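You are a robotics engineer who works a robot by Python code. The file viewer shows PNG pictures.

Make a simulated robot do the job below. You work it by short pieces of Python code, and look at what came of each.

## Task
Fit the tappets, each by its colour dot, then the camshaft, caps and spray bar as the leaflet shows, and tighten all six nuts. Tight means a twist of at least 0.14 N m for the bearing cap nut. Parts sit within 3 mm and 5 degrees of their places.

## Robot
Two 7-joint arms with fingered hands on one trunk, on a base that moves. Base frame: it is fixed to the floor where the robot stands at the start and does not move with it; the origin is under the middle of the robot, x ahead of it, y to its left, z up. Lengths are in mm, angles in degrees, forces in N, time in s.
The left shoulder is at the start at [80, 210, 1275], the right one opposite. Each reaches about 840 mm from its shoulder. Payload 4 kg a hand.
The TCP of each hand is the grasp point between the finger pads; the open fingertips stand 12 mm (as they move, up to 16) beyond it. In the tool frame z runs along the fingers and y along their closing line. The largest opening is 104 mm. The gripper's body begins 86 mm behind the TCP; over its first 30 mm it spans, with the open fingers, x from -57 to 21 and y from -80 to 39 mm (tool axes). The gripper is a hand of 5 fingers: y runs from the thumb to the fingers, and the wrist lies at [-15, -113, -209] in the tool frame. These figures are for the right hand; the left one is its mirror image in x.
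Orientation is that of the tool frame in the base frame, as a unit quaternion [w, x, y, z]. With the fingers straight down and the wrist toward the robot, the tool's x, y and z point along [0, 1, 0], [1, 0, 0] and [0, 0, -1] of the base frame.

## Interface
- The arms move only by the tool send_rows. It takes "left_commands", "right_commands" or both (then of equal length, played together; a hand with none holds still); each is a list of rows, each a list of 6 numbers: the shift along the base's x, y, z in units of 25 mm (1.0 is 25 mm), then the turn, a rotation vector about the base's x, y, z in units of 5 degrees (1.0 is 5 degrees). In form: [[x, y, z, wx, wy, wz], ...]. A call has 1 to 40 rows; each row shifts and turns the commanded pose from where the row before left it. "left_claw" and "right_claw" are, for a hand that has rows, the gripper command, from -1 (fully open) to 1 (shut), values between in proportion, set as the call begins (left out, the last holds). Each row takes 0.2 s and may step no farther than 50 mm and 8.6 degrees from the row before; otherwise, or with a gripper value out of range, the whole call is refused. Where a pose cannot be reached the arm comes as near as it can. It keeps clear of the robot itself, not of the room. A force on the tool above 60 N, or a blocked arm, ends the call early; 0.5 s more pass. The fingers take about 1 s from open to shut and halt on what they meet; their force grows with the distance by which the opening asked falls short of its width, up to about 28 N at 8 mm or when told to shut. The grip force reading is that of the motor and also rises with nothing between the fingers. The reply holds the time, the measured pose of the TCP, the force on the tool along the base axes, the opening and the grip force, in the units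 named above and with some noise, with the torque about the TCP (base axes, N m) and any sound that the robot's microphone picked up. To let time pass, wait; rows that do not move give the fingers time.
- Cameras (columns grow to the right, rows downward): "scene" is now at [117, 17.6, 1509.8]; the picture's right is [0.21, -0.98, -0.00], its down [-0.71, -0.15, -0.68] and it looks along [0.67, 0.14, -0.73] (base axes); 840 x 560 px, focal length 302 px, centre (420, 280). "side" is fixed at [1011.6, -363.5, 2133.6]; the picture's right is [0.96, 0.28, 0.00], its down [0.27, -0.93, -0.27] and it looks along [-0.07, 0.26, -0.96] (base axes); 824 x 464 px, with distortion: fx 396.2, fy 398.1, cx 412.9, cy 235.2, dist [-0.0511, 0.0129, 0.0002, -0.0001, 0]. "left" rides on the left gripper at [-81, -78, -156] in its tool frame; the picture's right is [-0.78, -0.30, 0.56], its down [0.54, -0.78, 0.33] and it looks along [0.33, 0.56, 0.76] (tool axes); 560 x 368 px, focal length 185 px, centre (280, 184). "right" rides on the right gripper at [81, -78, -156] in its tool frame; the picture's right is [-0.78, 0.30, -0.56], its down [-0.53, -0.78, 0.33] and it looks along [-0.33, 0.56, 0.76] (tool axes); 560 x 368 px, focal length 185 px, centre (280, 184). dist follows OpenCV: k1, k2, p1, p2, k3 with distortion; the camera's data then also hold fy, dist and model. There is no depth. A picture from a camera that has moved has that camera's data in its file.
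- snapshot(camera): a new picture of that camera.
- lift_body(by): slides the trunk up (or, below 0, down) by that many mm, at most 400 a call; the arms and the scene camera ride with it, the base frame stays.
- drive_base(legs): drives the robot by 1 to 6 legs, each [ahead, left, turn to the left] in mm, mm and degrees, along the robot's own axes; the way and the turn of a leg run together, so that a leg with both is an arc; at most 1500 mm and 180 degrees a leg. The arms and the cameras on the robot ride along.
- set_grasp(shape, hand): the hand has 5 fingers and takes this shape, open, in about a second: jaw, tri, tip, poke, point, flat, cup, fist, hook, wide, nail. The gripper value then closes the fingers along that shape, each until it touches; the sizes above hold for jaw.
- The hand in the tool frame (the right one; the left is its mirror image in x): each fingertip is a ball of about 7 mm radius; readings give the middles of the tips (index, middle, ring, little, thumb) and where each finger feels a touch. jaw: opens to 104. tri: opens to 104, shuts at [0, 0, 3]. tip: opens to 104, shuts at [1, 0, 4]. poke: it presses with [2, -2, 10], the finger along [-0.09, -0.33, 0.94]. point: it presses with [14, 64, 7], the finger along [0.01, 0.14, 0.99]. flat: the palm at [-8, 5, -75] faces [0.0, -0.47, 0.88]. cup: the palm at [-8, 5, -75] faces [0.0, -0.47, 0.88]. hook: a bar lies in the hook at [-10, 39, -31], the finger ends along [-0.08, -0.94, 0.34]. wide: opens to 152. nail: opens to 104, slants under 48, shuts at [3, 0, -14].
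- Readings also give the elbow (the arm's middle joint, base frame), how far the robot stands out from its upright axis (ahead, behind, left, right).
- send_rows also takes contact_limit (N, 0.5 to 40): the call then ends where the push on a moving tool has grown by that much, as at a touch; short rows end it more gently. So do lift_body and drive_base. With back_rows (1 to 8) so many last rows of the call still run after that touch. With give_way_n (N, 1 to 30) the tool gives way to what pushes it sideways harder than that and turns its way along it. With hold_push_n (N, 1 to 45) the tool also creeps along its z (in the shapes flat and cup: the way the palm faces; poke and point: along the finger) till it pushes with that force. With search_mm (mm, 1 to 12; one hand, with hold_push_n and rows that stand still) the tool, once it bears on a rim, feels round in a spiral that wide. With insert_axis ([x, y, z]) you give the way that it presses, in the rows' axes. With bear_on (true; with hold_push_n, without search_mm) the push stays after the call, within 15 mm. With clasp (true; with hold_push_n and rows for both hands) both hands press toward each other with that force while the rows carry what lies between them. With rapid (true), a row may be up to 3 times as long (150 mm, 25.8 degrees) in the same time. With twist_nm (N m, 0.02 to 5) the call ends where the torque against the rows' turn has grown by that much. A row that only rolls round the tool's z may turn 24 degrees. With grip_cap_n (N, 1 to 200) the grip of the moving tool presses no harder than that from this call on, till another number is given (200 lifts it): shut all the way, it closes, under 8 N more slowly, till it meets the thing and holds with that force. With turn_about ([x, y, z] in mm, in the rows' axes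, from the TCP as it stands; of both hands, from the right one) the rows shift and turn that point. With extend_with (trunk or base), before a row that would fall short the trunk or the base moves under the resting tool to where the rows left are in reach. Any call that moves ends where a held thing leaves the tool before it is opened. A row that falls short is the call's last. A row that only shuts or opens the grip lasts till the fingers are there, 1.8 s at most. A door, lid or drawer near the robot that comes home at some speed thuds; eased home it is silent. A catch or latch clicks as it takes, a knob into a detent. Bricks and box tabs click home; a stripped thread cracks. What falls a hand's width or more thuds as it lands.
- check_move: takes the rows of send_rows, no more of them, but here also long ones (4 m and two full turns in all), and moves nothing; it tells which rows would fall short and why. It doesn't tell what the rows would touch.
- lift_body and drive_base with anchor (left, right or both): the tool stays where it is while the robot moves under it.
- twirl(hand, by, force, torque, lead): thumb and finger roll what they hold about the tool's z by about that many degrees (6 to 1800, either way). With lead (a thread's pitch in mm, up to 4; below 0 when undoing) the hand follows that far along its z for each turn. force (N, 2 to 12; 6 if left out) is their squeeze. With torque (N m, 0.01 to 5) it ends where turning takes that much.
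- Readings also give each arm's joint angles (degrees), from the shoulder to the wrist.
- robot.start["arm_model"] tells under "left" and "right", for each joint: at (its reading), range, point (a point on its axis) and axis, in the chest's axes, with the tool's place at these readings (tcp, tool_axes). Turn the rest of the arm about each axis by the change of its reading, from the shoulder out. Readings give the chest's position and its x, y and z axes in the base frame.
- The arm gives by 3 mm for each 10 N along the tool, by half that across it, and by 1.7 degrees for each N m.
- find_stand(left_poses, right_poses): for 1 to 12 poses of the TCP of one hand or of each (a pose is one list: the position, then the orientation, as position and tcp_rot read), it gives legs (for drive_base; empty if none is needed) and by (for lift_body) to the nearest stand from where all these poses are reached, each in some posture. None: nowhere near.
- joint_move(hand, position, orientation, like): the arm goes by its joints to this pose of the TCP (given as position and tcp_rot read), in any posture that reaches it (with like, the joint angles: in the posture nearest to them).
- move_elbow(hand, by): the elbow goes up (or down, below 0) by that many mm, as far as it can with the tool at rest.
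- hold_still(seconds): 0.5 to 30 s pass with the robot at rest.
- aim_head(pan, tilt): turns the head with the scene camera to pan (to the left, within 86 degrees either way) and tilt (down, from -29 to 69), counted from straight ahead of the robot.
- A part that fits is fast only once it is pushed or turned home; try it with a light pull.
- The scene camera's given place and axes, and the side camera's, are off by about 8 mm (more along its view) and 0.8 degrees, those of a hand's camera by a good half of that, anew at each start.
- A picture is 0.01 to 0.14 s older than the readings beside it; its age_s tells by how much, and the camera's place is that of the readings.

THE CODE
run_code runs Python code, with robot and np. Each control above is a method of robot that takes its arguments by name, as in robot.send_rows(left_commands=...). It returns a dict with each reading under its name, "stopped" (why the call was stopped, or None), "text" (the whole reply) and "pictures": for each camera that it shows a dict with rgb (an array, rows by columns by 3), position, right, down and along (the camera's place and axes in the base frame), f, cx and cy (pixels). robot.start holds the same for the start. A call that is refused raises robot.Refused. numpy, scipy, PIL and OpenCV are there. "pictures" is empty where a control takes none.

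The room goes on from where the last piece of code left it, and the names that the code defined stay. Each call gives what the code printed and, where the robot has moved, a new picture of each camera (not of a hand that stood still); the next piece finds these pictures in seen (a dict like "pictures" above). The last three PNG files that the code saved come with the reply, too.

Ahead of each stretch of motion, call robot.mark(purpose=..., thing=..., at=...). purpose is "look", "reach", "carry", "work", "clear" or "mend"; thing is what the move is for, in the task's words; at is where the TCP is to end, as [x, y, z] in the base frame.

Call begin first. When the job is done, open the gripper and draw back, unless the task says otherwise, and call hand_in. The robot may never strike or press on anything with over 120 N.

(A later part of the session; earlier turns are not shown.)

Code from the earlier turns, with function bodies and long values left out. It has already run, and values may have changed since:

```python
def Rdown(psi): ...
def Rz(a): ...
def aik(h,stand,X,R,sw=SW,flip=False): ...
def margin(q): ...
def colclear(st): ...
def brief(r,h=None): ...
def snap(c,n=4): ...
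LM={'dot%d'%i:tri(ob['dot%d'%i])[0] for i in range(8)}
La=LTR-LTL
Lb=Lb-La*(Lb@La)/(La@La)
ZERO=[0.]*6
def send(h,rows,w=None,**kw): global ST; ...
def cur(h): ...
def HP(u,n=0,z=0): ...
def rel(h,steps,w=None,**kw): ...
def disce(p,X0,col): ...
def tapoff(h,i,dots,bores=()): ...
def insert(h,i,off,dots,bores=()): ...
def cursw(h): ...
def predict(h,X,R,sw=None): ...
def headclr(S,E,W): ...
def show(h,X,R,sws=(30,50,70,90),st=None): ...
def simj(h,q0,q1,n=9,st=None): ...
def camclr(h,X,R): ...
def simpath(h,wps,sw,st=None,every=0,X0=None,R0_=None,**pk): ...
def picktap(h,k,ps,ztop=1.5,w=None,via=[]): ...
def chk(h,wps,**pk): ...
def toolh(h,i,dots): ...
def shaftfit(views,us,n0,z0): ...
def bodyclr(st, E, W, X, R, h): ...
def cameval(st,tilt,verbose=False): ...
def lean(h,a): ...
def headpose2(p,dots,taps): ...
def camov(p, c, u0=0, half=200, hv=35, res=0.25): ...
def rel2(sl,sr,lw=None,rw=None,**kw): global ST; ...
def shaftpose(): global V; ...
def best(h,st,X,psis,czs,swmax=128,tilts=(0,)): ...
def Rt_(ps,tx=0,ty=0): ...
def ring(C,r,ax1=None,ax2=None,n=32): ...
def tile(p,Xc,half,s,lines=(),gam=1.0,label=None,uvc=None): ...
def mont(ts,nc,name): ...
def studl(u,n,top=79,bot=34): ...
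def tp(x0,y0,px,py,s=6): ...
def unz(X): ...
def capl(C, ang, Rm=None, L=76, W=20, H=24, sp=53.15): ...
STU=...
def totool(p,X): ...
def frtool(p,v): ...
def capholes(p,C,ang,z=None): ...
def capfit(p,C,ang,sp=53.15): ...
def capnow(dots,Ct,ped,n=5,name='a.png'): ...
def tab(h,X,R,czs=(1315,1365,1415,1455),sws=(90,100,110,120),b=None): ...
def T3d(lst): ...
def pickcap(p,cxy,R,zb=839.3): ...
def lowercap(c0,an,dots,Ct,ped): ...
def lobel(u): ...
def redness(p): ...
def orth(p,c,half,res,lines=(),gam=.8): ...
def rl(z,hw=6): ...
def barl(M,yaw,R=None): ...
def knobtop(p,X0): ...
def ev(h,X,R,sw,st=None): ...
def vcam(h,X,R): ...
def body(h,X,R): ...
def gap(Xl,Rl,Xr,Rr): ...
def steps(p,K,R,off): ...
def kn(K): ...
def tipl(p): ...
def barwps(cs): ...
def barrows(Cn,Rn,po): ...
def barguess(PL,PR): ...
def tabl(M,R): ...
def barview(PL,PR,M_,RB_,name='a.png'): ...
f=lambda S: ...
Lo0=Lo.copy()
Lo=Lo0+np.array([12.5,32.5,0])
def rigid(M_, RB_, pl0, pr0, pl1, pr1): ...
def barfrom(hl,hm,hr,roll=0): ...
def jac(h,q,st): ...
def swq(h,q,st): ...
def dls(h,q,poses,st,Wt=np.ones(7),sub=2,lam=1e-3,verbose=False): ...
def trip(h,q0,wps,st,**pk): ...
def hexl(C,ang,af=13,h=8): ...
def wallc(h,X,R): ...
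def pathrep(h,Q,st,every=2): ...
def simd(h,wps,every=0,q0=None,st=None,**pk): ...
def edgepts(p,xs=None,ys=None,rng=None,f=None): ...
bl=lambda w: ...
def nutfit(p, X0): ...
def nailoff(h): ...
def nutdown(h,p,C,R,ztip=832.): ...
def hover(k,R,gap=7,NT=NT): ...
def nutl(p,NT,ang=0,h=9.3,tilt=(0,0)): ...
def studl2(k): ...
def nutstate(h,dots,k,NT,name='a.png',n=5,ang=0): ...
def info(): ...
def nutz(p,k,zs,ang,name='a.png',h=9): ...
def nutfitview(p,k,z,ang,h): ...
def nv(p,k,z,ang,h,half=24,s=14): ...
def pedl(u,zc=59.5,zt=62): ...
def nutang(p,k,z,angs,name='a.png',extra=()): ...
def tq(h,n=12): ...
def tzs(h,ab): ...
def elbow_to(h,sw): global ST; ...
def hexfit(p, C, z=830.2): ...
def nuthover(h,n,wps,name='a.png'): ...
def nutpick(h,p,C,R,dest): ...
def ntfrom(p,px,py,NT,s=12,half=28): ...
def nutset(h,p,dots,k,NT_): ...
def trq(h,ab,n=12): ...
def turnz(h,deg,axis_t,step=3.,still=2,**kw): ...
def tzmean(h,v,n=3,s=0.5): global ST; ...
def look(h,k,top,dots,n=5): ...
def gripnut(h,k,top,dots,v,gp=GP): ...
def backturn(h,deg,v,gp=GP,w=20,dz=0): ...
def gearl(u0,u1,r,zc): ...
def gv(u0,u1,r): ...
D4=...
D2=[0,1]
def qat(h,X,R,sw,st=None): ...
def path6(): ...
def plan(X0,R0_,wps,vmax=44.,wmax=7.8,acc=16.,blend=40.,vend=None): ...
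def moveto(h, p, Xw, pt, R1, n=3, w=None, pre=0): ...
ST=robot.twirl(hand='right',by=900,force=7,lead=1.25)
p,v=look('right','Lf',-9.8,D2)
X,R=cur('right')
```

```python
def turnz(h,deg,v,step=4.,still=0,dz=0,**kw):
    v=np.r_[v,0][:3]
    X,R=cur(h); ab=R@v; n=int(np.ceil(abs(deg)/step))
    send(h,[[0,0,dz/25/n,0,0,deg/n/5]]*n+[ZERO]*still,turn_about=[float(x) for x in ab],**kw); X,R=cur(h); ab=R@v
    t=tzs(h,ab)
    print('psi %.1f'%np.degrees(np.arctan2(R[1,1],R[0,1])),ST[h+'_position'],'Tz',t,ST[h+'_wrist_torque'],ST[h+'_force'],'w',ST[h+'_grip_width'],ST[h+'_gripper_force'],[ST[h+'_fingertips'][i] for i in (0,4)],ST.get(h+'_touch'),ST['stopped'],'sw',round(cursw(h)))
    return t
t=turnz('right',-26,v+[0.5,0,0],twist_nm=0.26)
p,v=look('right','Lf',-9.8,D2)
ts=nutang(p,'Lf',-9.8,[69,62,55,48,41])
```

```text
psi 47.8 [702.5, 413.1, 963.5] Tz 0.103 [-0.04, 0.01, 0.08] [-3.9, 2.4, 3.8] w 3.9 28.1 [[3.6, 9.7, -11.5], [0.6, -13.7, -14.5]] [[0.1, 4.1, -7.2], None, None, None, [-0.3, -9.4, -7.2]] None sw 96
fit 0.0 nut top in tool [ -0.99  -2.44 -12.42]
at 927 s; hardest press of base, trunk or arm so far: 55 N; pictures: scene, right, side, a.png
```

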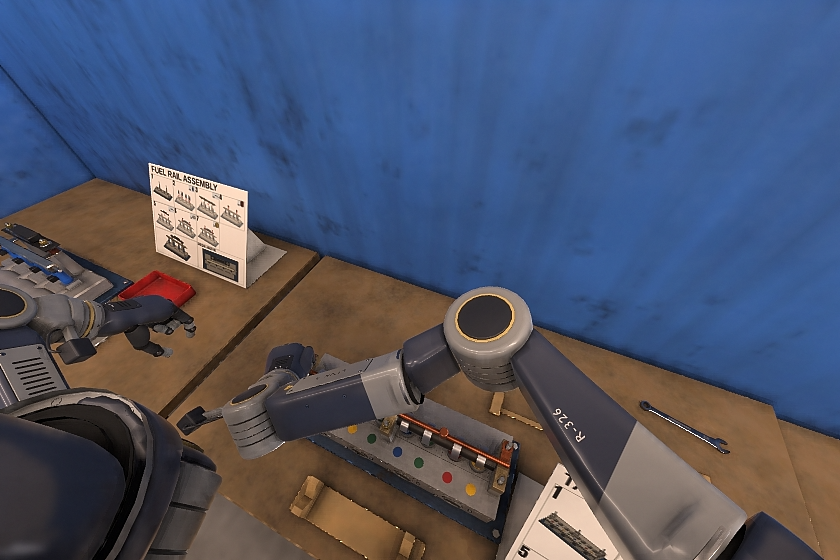

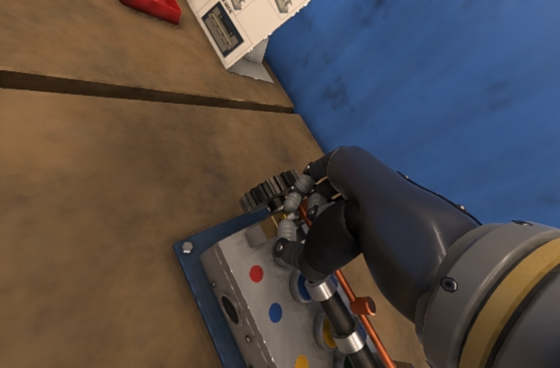

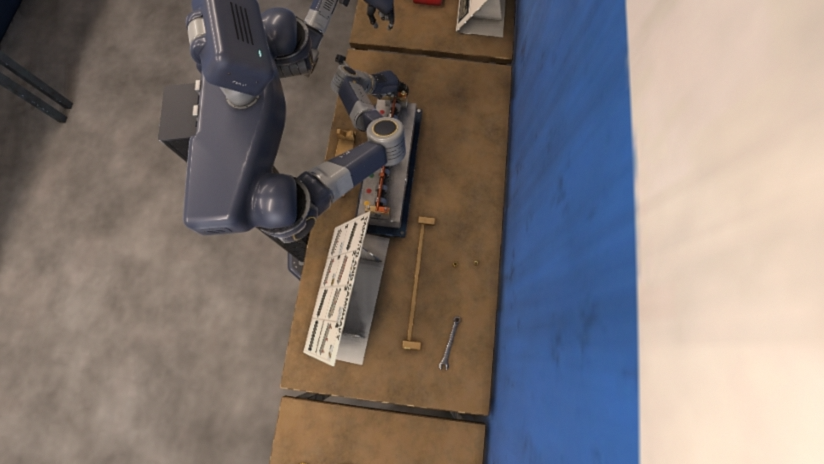

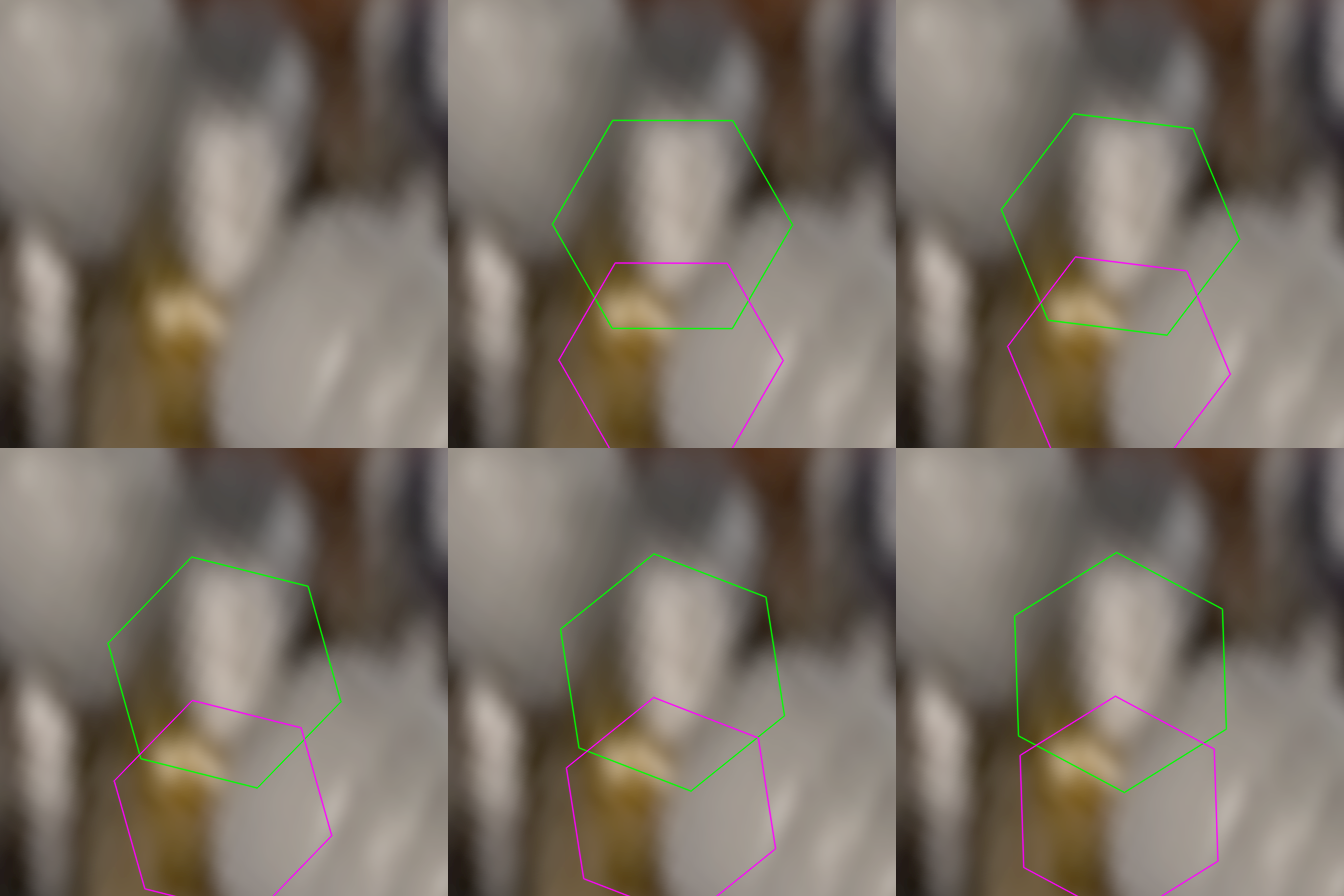

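```python
moveto('right',p,STU['Lf']+[0,0,-9.8],[0.4,-1.8,-15.0],Rt_(49,-8),n=2,w=17,pre=1); print(ST['right_wrist_torque'],[ST['right_fingertips'][i] for i in (0,4)])
p,v=look('right','Lf',-9.8,D2)
ts=nutang(p,'Lf',-9.8,[69,62,55,48,41])
mont([tile(p,STU['Lf']-[0,0,10],40,8,L,.6) for L in ([],hexl(STU['Lf']+[0,0,-9.7],56,13,9.5)+studl2('Lf'))],2,'b.png')
```

```text
right [704.9, 410.0, 959.8] psi 47.9 z [0.094, 0.101, -0.99] F [-0.5, -2.5, 2.0] w 18.2 gf 0.0 q [-43, 77, -105, 62, 37, -71, 98] elbow [815, 88, 1246]
t 929.5 stopped None base [523.1, -3.3, 21.5] cz 1310.0
[[7.0, 36.1, -15.2], None, None, None, [3.7, -16.8, -7.2]]
[0.08, 0.01, -0.04] [[3.3, 15.8, -13.7], [3.5, -17.0, -14.8]]
fit 0.01 nut top in tool [  2.79  -2.3  -15.55]
at 929 s; hardest press of base, trunk or arm so far: 55 N; pictures: scene, right, side, a.png, b.png
```

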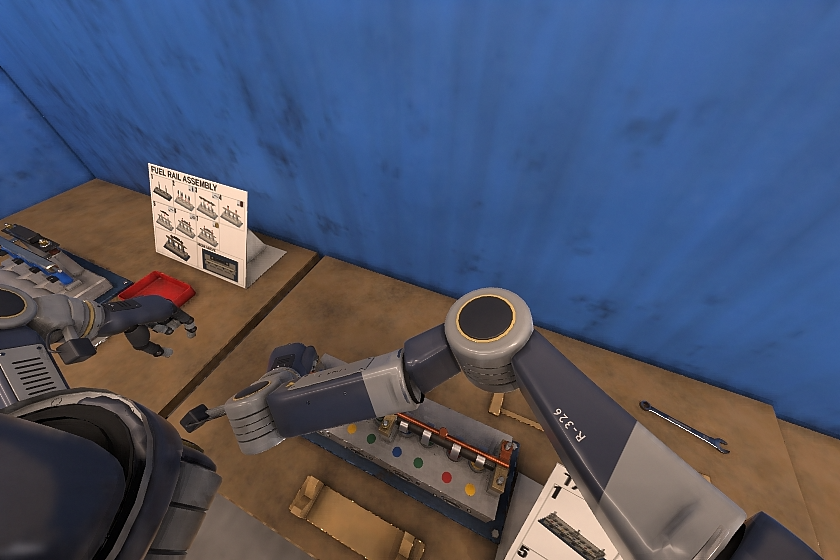

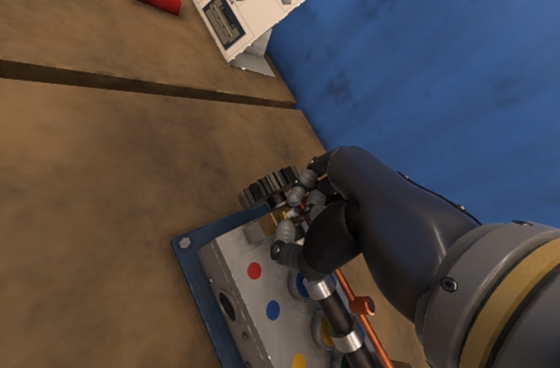

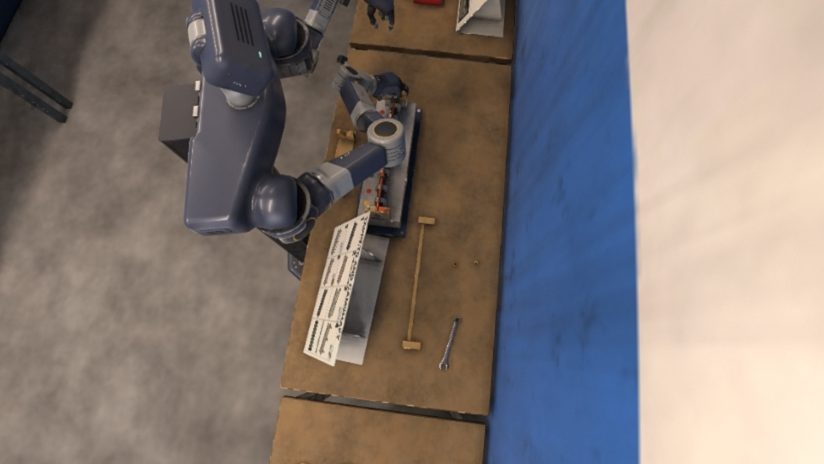

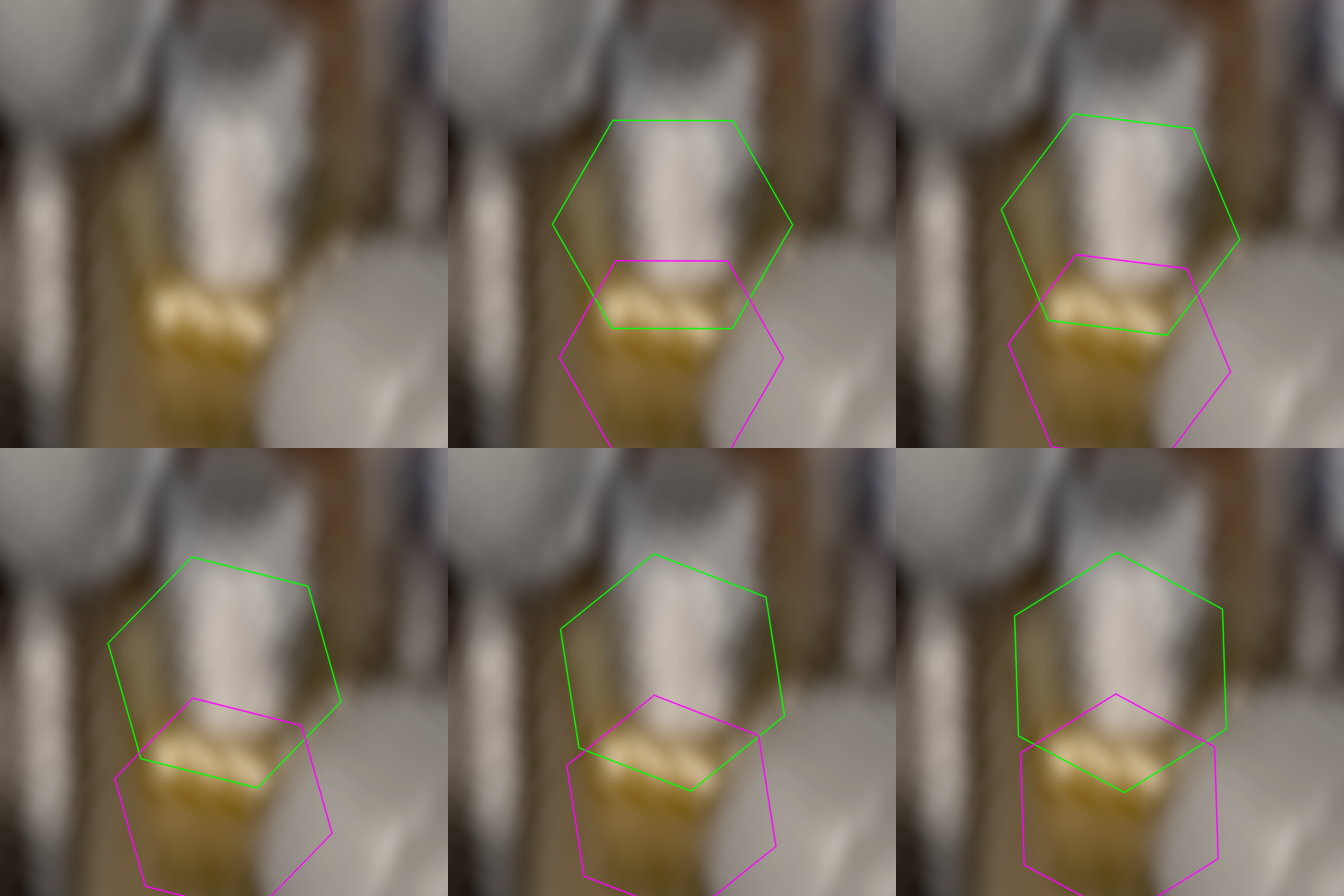

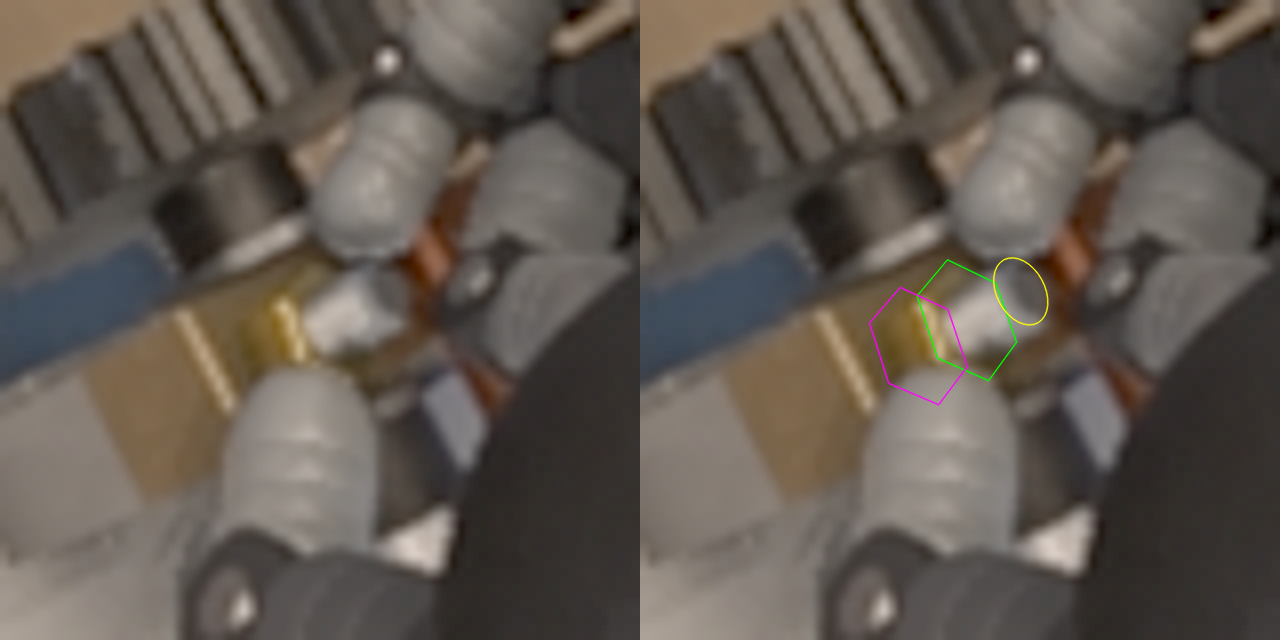

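```python
X,R=cur('right'); d=R@np.array([1.5,-0.4,0])+[0,0,0.9]
rel('right',[[0,0,.5],d-[0,0,.5],[0,0,0],[0,0,0]],w=0,grip_cap_n=200); brief(ST,'right'); print([ST['right_fingertips'][i] for i in (0,4)],ST.get('right_touch'),ST['right_wrist_torque'])
p,v=look('right','Lf',-9.8,D2)
t0=tzs('right',cur('right')[1]@v); print(t0)
t=turnz('right',-36,v,twist_nm=float(np.clip(0.21-max(0,t0),0.13,0.21)))
p,v=look('right','Lf',-9.8,D2)
ts=nutang(p,'Lf',-9.8,[58,50,42,34,26])
```

```text
right [703.2, 408.8, 959.1] psi 48.3 z [0.094, 0.101, -0.99] F [0.5, -3.2, -0.5] w 5.8 gf 27.8 q [-44, 77, -105, 62, 37, -71, 98] elbow [816, 84, 1245]
t 931.2 stopped None base [523.2, -3.2, 21.5] cz 1310.0
[[4.2, 8.8, -12.2], [0.4, -14.1, -15.9]] [None, None, None, None, [0.7, -14.4, -7.7]] [0.01, 0.06, 0.01]
fit 0.01 nut top in tool [  1.1   -1.44 -15.65]
-0.001
psi 12.5 [703.5, 410.5, 961.3] Tz 0.104 [-0.08, 0.01, 0.08] [-2.6, 6.7, 4.6] w 0.2 28.0 [[3.6, 5.3, -12.8], [-2.3, -12.0, -15.1]] [[2.5, 3.2, -6.9], None, None, None, [-0.8, -9.9, -7.7]] None sw 91
fit 0.03 nut top in tool [ -1.13  -2.67 -13.73]
at 934 s; hardest press of base, trunk or arm so far: 55 N; pictures: scene, right, side, a.png
```

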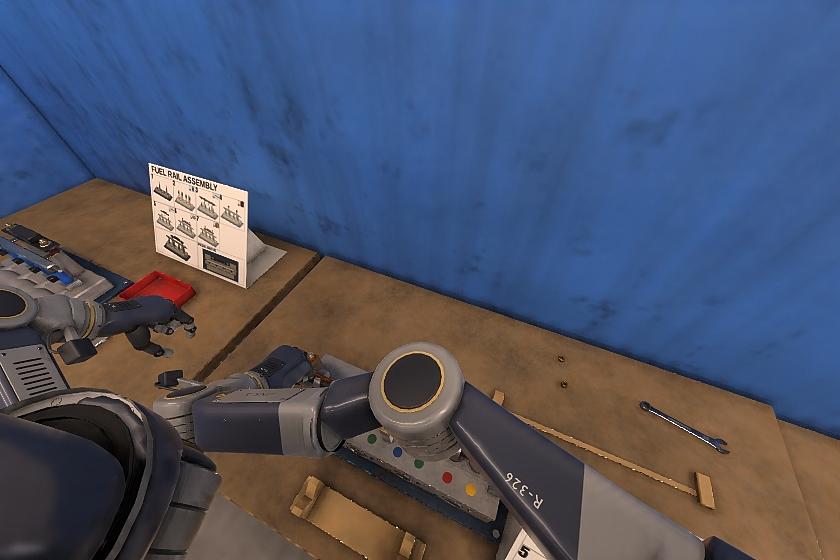

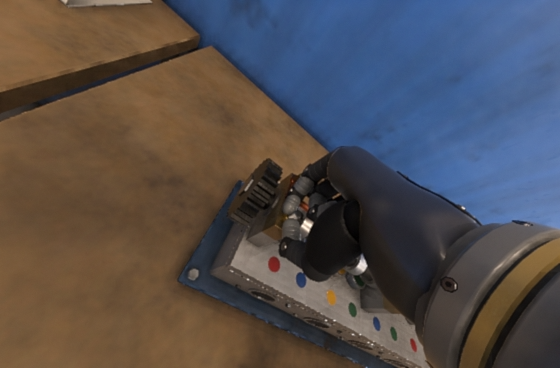

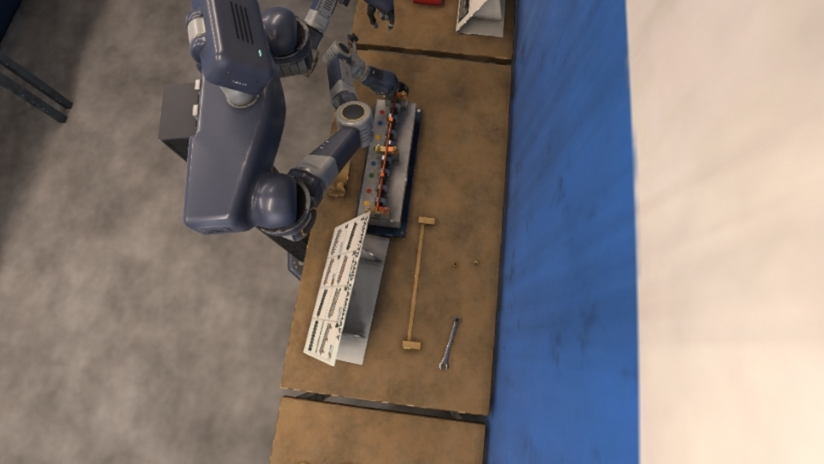

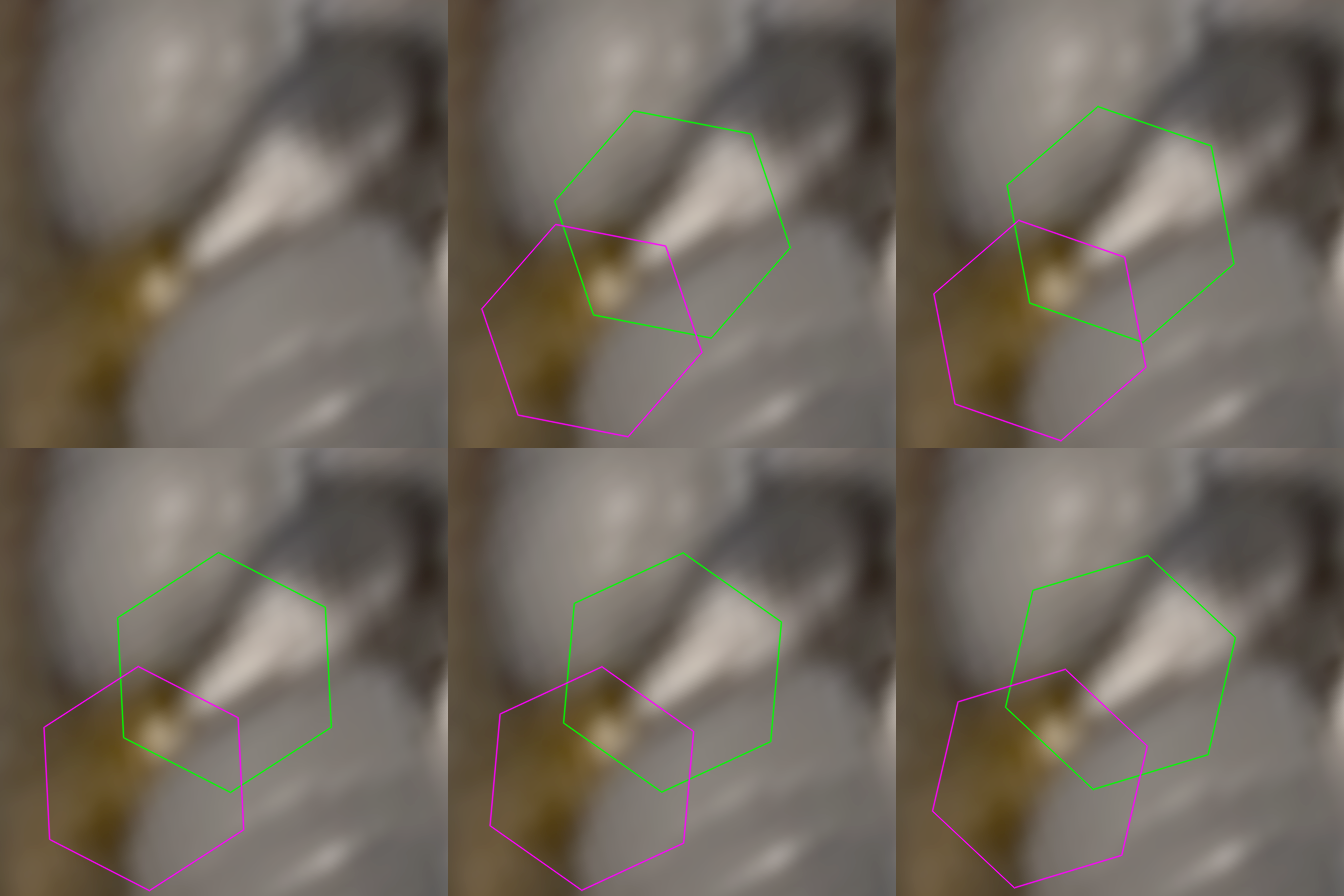

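```python
Xn=STU['Lf']+[0,0,-25.8]
for ps in (120,135,150,165,180):
    print(ps,[ev('right',Xn,Rdown(ps),sw) for sw in (80,95,110)])
X,R=cur('right'); print(cursw('right'))
wps=[(X+[0,0,32],Rt_(30,-4),10),(Xn+[0,0,40],Rdown(100),10),(Xn+[0,0,35],Rdown(170),10),(Xn+[0,0,6],Rdown(178))]
m,Q=simd('right',wps,2)
m,Q2=simd('right',[(Xn,Rdown(145))],1,q0=Q[-1])
print(robot.start['arm_model']['right'] if 0 else [ (j['range']) for j in robot.start['arm_model']['right']['joints']] if 'joints' in robot.start['arm_model']['right'] else robot.start['arm_model']['right'].keys())
```

```text
120 [(92, 323, 52, 136, 147, [-29, 71, -89, 54, 86, -45, -21]), (122, 323, 45, 144, 147, [-29, 78, -102, 54, 100, -38, -21]), (149, 323, 32, 147, 147, [-32, 84, -115, 54, 116, -31, -25])]
135 [(96, 319, 42, 140, 137, [-32, 72, -87, 44, 102, -51, -48]), (122, 319, 42, 140, 137, [-33, 78, -100, 44, 118, -46, -50]), (145, 319, 29, 140, 137, [-34, 83, -114, 44, 135, -42, -55])]
150 [(105, 315, 28, 135, 135, [-39, 73, -84, 30, 112, -62, -71]), (124, 315, 28, 135, 135, [-39, 77, -99, 30, 128, -59, -74]), (141, 315, 20, 135, 135, [-40, 81, -113, 30, 144, -56, -77])]
165 [(129, 323, 3, 132, 139, [-52, 76, -81, 5, 117, -77, -96]), (134, 323, 3, 132, 139, [-52, 76, -96, 5, 132, -77, -96]), (140, 323, 3, 132, 139, [-52, 77, -111, 5, 148, -76, -97])]
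180 [None, None, None]
91.3194119864826
0 [700 411 966] tilt 8 sw 91 [-61  75 -96  35  43 -89 111] [146 398  26  89 162 162 397   5]
2 [703 411 987] tilt 5 sw 91 [-52  78 -96  49  43 -86 104] [140 390  29  86 177 175 390   3]
4 [703 410 994] tilt 3 sw 91 [-45  79 -98  59  43 -78  94] [136 370  37  78 179 181 388   9]
6 [702 410 995] tilt 3 sw 92 [-39  80 -99  65  44 -69  83] [133 345  44  69 175 182 390  10]
8 [702 409 996] tilt 2 sw 92 [-33  80 -99  69  47 -59  68] [131 327  44  59 173 183 394  11]
10 [701 409 997] tilt 1 sw 92 [-29  80 -99  68  56 -49  48] [131 319  44  49 173 185 399  12]
12 [701 408 998] tilt 0 sw 91 [-27  80 -97  65  71 -44  21] [129 320  44  44 175 186 387  13]
14 [701 408 997] tilt 0 sw 86 [-27  78 -93  60  86 -44  -8] [119 328  46  44 172 183 359  12]
16 [701 408 996] tilt 0 sw 80 [-29  75 -87  52  97 -51 -36] [109 327  49  51 171 170 333  11]
18 [701 408 995] tilt 0 sw 77 [-34  75 -81  40 105 -62 -60] [107 320  38  62 171 166 313  10]
20 [701 408 994] tilt 0 sw 75 [-43  76 -77  23 110 -74 -81] [120 324  21  74 167 168 298   9]
22 [684 400 987] tilt 1 sw 75 [ -54   78  -75    3  112  -85 -103] [141 329   1  85 154 162 307  20]
24 [670 395 984] tilt 3 sw 75 [ -55   78  -75    3  113  -87 -107] [140 327   1  87 146 157 317  35]
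rows 25 min arm,hand,margin,|q6|,head,cam,wall,stud [107 318   1  43 146 157 294   3]
0 [671 395 983] tilt 3 sw 74 [ -53   77  -75    6  113  -85 -104] [136 325   4  85 146 155 316  33]
1 [675 397 980] tilt 2 sw 74 [-50  76 -75  13 112 -82 -99] [127 321  11  82 144 152 314  30]
2 [681 400 975] tilt 2 sw 74 [-46  75 -76  20 111 -76 -91] [116 317  18  76 142 147 311  23]
3 [687 402 970] tilt 1 sw 74 [-42  73 -77  25 110 -71 -83] [108 314  23  71 140 143 310  16]
4 [692 405 965] tilt 1 sw 74 [-39  72 -79  30 108 -66 -75] [101 313  28  66 139 139 310  11]
5 [697 407 961] tilt 0 sw 75 [-38  72 -80  33 106 -63 -69] [ 98 314  31  63 138 136 311   8]
6 [700 408 959] tilt 0 sw 76 [-37  71 -81  35 105 -60 -65] [ 96 315  33  60 137 135 312   5]
7 [701 408 958] tilt 0 sw 76 [-36  71 -81  36 105 -60 -63] [ 95 315  34  60 137 135 313   3]
rows 8 min arm,hand,margin,|q6|,head,cam,wall,stud [ 95 313   4  60 137 135 310   3]
dict_keys(['at', 'range', 'point', 'axis', 'slides', 'tcp', 'tool_axes'])
at 934 s; hardest press of base, trunk or arm so far: 55 N; pictures: none, as the robot has not moved
```

```python
print(np.round(Lo),np.round(Lo0),np.round(La),np.round(Lb),np.round(unz(Lo)),np.round(unz(Lo0)),np.round(unz(Lo+La)),np.round(unz(Lo+Lb)))
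print(np.round(unz(np.array([523,-3,0]))), [np.round(unz(LM[n])) for n in ('N1','N2')])
SC=snap('scene',6); SD=snap('side',6)
def leafl(L0): return [np.array([L0,L0+La,L0+La+Lb,L0+Lb,L0])]
mont([tile(SC,Lo+La*.15+Lb*.3,90,4,leafl(Lo)+[(leafl(Lo0)[0],(255,0,255))],.8),tile(SD,Lo+La*.4+Lb*.5,90,4,leafl(Lo)+[(leafl(Lo0)[0],(255,0,255))],.8)],2,'a.png')
```

```text
[648. -60. 833.] [635. -93. 833.] [  39. -420.   -0.] [152.  14. 259.] [-246. -154.  -72.] [-276. -171.  -72.] [-666. -182.  -72.] [-256.   -1.  188.]
[-169. -268. -905.] [array([-320.,  267.,  -76.]), array([-306.,  337.,  -76.])]
at 934 s; hardest press of base, trunk or arm so far: 55 N; pictures: a.png
```

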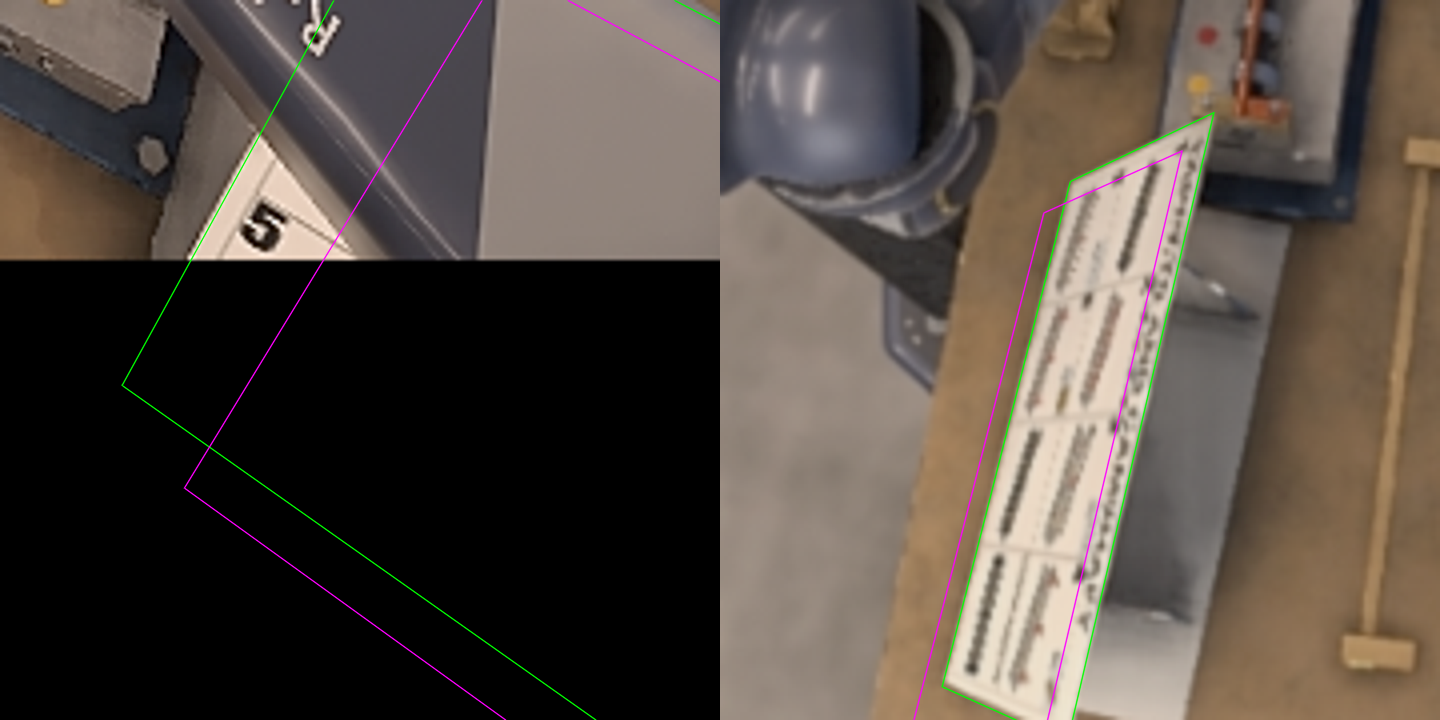

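```python
HS=[(3.5,15,-13,7.5),(5,25,-17,8),(5,35,-22,8.5),(7,43,-33,9),(8,49,-44,9.5),(8,44,-55,10),(8,38,-66,10.5),(8,28,-88,12)]
for x in (-11,-28,-43): HS+=[(x,40,-36,9.5),(x,15,-33,8.5),(x,-4,-48,8),(x,36,-60,10),(x,28,-85,12)]
for x in (-41,-18,5): HS+=[(x,20,-95,17),(x,-8,-118,18)]
HS+=[(-15,-40,-135,42),(-15,-70,-160,46),(-15,-113,-209,52),(3,-15,-15,8.5),(3,-38,-24,10),(5,-50,-48,14),(5,-50,-80,20),(85,-85,-168,30),(45,-95,-185,15)]
HS=np.array(HS,float)
def dl2(Pn,L0):
    v=Pn-L0; a=np.clip(v@La/(La@La),0,1); b=np.clip(v@Lb/(Lb@Lb),0,1)
    return np.linalg.norm(v-a[...,None]*La-b[...,None]*Lb,axis=-1)
def hclr(h,X,R,L0=None):
    L0=Lo if L0 is None else L0; m=-1 if h=='left' else 1
    P=X+(HS[:,:3]*[m,1,1])@R.T; d=dl2(P,L0)-HS[:,3]; i=d.argmin(); return round(d[i]),i
for h in ('left','right'):
  for k,top in (('Rf',-10),('Rr',-5.7)):
    print(h,k)
    print([(ps,)+tuple(hclr(h,STU[k]+[0,0,top-16],Rdown(ps),L0)[0] for L0 in (Lo,Lo0)) for ps in range(-180,180,15)])
```

```text
left Rf
[(-180, -13, 18), (-165, -10, 16), (-150, -12, 15), (-135, -12, 20), (-120, -3, 29), (-105, -7, 27), (-90, -4, 28), (-75, 1, 33), (-60, 5, 39), (-45, 9, 43), (-30, 14, 48), (-15, 19, 53), (0, 24, 56), (15, 25, 49), (30, 13, 34), (45, 1, 11), (60, -11, 4), (75, -12, 9), (90, -17, -2), (105, -10, -15), (120, -20, -19), (135, -28, -11), (150, -31, 1), (165, -24, 11)]
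left Rr
[(-180, 4, 36), (-165, 12, 38), (-150, 21, 45), (-135, 25, 55), (-120, 27, 57), (-105, 26, 58), (-90, 28, 59), (-75, 31, 62), (-60, 34, 65), (-45, 38, 69), (-30, 36, 70), (-15, 33, 54), (0, 28, 35), (15, 16, 18), (30, 6, 8), (45, -3, 15), (60, -14, 0), (75, -24, -10), (90, -29, -9), (105, -23, 2), (120, -13, 16), (135, -2, 26), (150, -1, 32), (165, 4, 35)]
right Rf
[(-180, 17, 42), (-165, 24, 52), (-150, 13, 40), (-135, 1, 31), (-120, -7, 27), (-105, -1, 29), (-90, -1, 32), (-75, -4, 22), (-60, -5, 17), (-45, -5, 16), (-30, -11, 15), (-15, -16, 17), (0, -7, 21), (15, -1, 18), (30, -9, 18), (45, -9, 8), (60, -8, -1), (75, -17, -11), (90, -26, -19), (105, -31, -15), (120, -26, -2), (135, -16, 11), (150, -5, 4), (165, 6, 20)]
right Rr
[(-180, 34, 68), (-165, 30, 64), (-150, 27, 58), (-135, 26, 57), (-120, 27, 59), (-105, 23, 56), (-90, 14, 47), (-75, 7, 40), (-60, 3, 36), (-45, 7, 36), (-30, 3, 36), (-15, -2, 32), (0, 0, 28), (15, -11, 17), (30, -22, 5), (45, -28, -7), (60, -25, -11), (75, -16, -3), (90, -5, 12), (105, 6, 18), (120, 11, 8), (135, 10, 18), (150, 29, 41), (165, 35, 68)]
at 934 s; hardest press of base, trunk or arm so far: 55 N; pictures: none, as the robot has not moved
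```

```python
def feas(h,st,X,R,sws=np.arange(20,125,10)):
    o=aik(h,st,np.array(X,float),R,sws)
    if o is None: return -99,None,None
    q,S,E,W=o; mg=margin(q); sc=np.minimum(mg,(np.abs(q[:,5])-25)); hc=np.array([headclr(S,E[i],W) for i in range(len(sws))]); sc=np.minimum(sc,hc/2)
    i=sc.argmax(); return round(sc[i]),int(sws[i]),np.round(q[i]).astype(int).tolist()
def base(u,hd,cz=1312,n=-268): B=HP(u,n,0); return (B[0],B[1],hd,cz)
TL=[('N1',np.r_[LM['N1'][:2],813],-21),('N2',np.r_[LM['N2'][:2],813],-21),('Rr',STU['Rr']-[0,0,22],-25),('Rr',STU['Rr']-[0,0,22],-70),('Rf',STU['Rf']-[0,0,26],-55),('Rf',STU['Rf']-[0,0,26],-80),('Rf',STU['Rf']-[0,0,26],-105)]
for u in (-169,-120,-70,-20):
  for hd in (21,9,-3,-15,-27):
    st=base(u,hd); print(u,hd,round(colclear(st)),[feas('left',st,X_,Rdown(ps))[:2] for k,X_,ps in TL],'| R Lf',[feas('right',st,STU['Lf']-[0,0,26],Rdown(ps))[:2] for ps in (180,148)],'| L Lf',[feas('left',st,STU['Lf']-[0,0,26],Rdown(ps))[0] for ps in (180,148,-62,-92)])
```

```text
-169 21 70 [(8, 20), (-99, None), (32, 60), (34, 60), (28, 20), (35, 30), (42, 60)] | R Lf [(-99, None), (29, 20)] | L Lf [13, -2, 20, 28]
-169 9 88 [(17, 30), (5, 20), (25, 20), (31, 60), (21, 30), (27, 20), (36, 60)] | R Lf [(-99, None), (-99, None)] | L Lf [13, 0, 1, 12]
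-169 -3 69 [(20, 60), (16, 20), (19, 40), (23, 20), (15, 50), (19, 30), (27, 60)] | R Lf [(-99, None), (-99, None)] | L Lf [9, -2, -20, -8]
-169 -15 49 [(23, 60), (18, 50), (12, 50), (15, 50), (5, 70), (12, 60), (19, 50)] | R Lf [(-99, None), (-99, None)] | L Lf [-7, -7, -35, -27]
-169 -27 29 [(25, 60), (20, 50), (2, 80), (9, 80), (-10, 80), (-1, 80), (12, 70)] | R Lf [(-99, None), (-99, None)] | L Lf [-28, -31, -45, -34]
-120 21 70 [(-99, None), (-99, None), (40, 80), (34, 60), (35, 20), (34, 60), (40, 60)] | R Lf [(18, 20), (44, 50)] | L Lf [21, 7, 20, 28]
-120 9 88 [(12, 20), (-99, None), (33, 80), (35, 60), (28, 20), (33, 60), (38, 60)] | R Lf [(-99, None), (33, 20)] | L Lf [22, 10, 2, 15]
-120 -3 69 [(19, 50), (12, 20), (26, 70), (28, 60), (21, 50), (25, 60), (33, 60)] | R Lf [(-99, None), (11, 20)] | L Lf [18, 10, -20, -7]
-120 -15 49 [(24, 50), (18, 40), (19, 30), (20, 50), (15, 40), (17, 40), (24, 50)] | R Lf [(-99, None), (-99, None)] | L Lf [0, 4, -39, -27]
-120 -27 29 [(27, 60), (21, 50), (13, 50), (13, 50), (6, 70), (10, 70), (17, 50)] | R Lf [(-99, None), (-99, None)] | L Lf [-24, -23, -56, -44]
-70 21 70 [(-99, None), (-99, None), (41, 80), (33, 60), (40, 60), (33, 60), (38, 60)] | R Lf [(39, 90), (42, 50)] | L Lf [26, 15, 19, 30]
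-70 9 88 [(-99, None), (-99, None), (37, 90), (35, 60), (36, 60), (34, 60), (37, 60)] | R Lf [(23, 50), (44, 60)] | L Lf [23, 20, 6, 17]
-70 -3 69 [(16, 30), (-99, None), (33, 90), (36, 60), (29, 60), (32, 60), (36, 60)] | R Lf [(-99, None), (37, 50)] | L Lf [20, 16, -18, -4]
-70 -15 49 [(23, 50), (16, 20), (27, 90), (27, 50), (22, 50), (24, 50), (31, 60)] | R Lf [(-99, None), (21, 20)] | L Lf [9, 12, -40, -26]
-70 -27 29 [(28, 50), (21, 40), (20, 90), (19, 50), (16, 40), (17, 40), (23, 50)] | R Lf [(-99, None), (-99, None)] | L Lf [-16, -10, -58, -45]
-20 21 70 [(-99, None), (-99, None), (42, 90), (32, 60), (40, 60), (32, 60), (37, 60)] | R Lf [(43, 90), (43, 60)] | L Lf [26, 22, 22, 33]
-20 9 88 [(-99, None), (-99, None), (40, 90), (34, 60), (43, 60), (34, 60), (35, 60)] | R Lf [(37, 90), (45, 60)] | L Lf [25, 21, 7, 20]
-20 -3 69 [(-99, None), (-99, None), (35, 90), (37, 60), (38, 60), (35, 60), (35, 60)] | R Lf [(27, 90), (43, 70)] | L Lf [25, 20, -13, 2]
-20 -15 49 [(20, 30), (7, 20), (29, 100), (35, 60), (31, 50), (33, 50), (35, 50)] | R Lf [(-99, None), (41, 70)] | L Lf [16, 15, -39, -22]
-20 -27 29 [(26, 50), (19, 30), (26, 100), (26, 50), (24, 40), (25, 50), (31, 50)] | R Lf [(-99, None), (28, 40)] | L Lf [-4, 3, -39, -44]
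at 934 s; hardest press of base, trunk or arm so far: 55 N; pictures: none, as the robot has not moved
```

```python
X,R=cur('right')
robot.mark(purpose='clear',thing='bearing cap nut',at=[900.,-430.,1180.])
rel('right',[[0,0,1],[0,0,4],[0,0,10],[0,0,12],[0,0,6]],w=21); brief(ST,'right'); print(cursw('right'))
p,v=look('right','Lf',-9.8,D4); ts=nutang(p,'Lf',-9.8,[64,58,52,46,40])
X,R=cur('right')
wpk=[(X+[30,-10,40],Rdown(20),30),([880,230,1080],Rdown(15),100),([990,-80,1150],Rdown(-30),120),([900,-430,1180],Rdown(-75))]
m,Q=simd('right',wpk,3)
```

```text
right [704.4, 409.5, 992.0] psi 12.3 z [0.136, 0.029, -0.99] F [-1.0, 0.4, -0.6] w 21.6 gf 0.0 q [-62, 78, -94, 36, 43, -93, 111] elbow [732, 118, 1250]
t 936.4 stopped None base [523.1, -3.2, 21.5] cz 1311.2
90.32509969244232
fit 0.02 nut top in tool [-0.3  -7.07 16.15]
0 [707 408 999] tilt 7 sw 90 [-58  78 -94  40  44 -93 110] [149 396  22  93 185 182 390  15]
3 [ 778  349 1046] tilt 0 sw 87 [-33  83 -91  69  48 -96 105] [138 329  19  96 215 200 323  95]
6 [ 859  249 1074] tilt 0 sw 87 [ -10   85  -91   93   49 -102  106] [146 238  13 102 237 245 260 121]
9 [ 914  133 1102] tilt 0 sw 85 [  10   86  -87  110   53 -110  112] [151 164   5 110 260 256 227 190]
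12 [ 956   18 1128] tilt 1 sw 87 [  32   91  -83  120   62 -114  117] [161 141   1 114 291 312 210 199]
15 [ 976 -113 1151] tilt 1 sw 91 [  58   97  -79  127   69 -114  118] [178 157   1 114 315 329 221 257]
18 [ 948 -244 1164] tilt 0 sw 90 [  88   97  -73  133   72 -114  110] [195 143   1 114 315 364 253 332]
21 [ 938 -334 1175] tilt 0 sw 82 [ 106   91  -69  129   66 -112   94] [200 144   1 112 315 415 260 406]
24 [ 960 -361 1184] tilt 5 sw 68 [ 106   81  -63  125   57 -114   82] [165 158   1 114 315 447 255 440]
rows 25 min arm,hand,margin,|q6|,head,cam,wall,stud [138 138   1  93 185 182 207  15]
at 936 s; hardest press of base, trunk or arm so far: 55 N; pictures: scene, right, side, a.png
```

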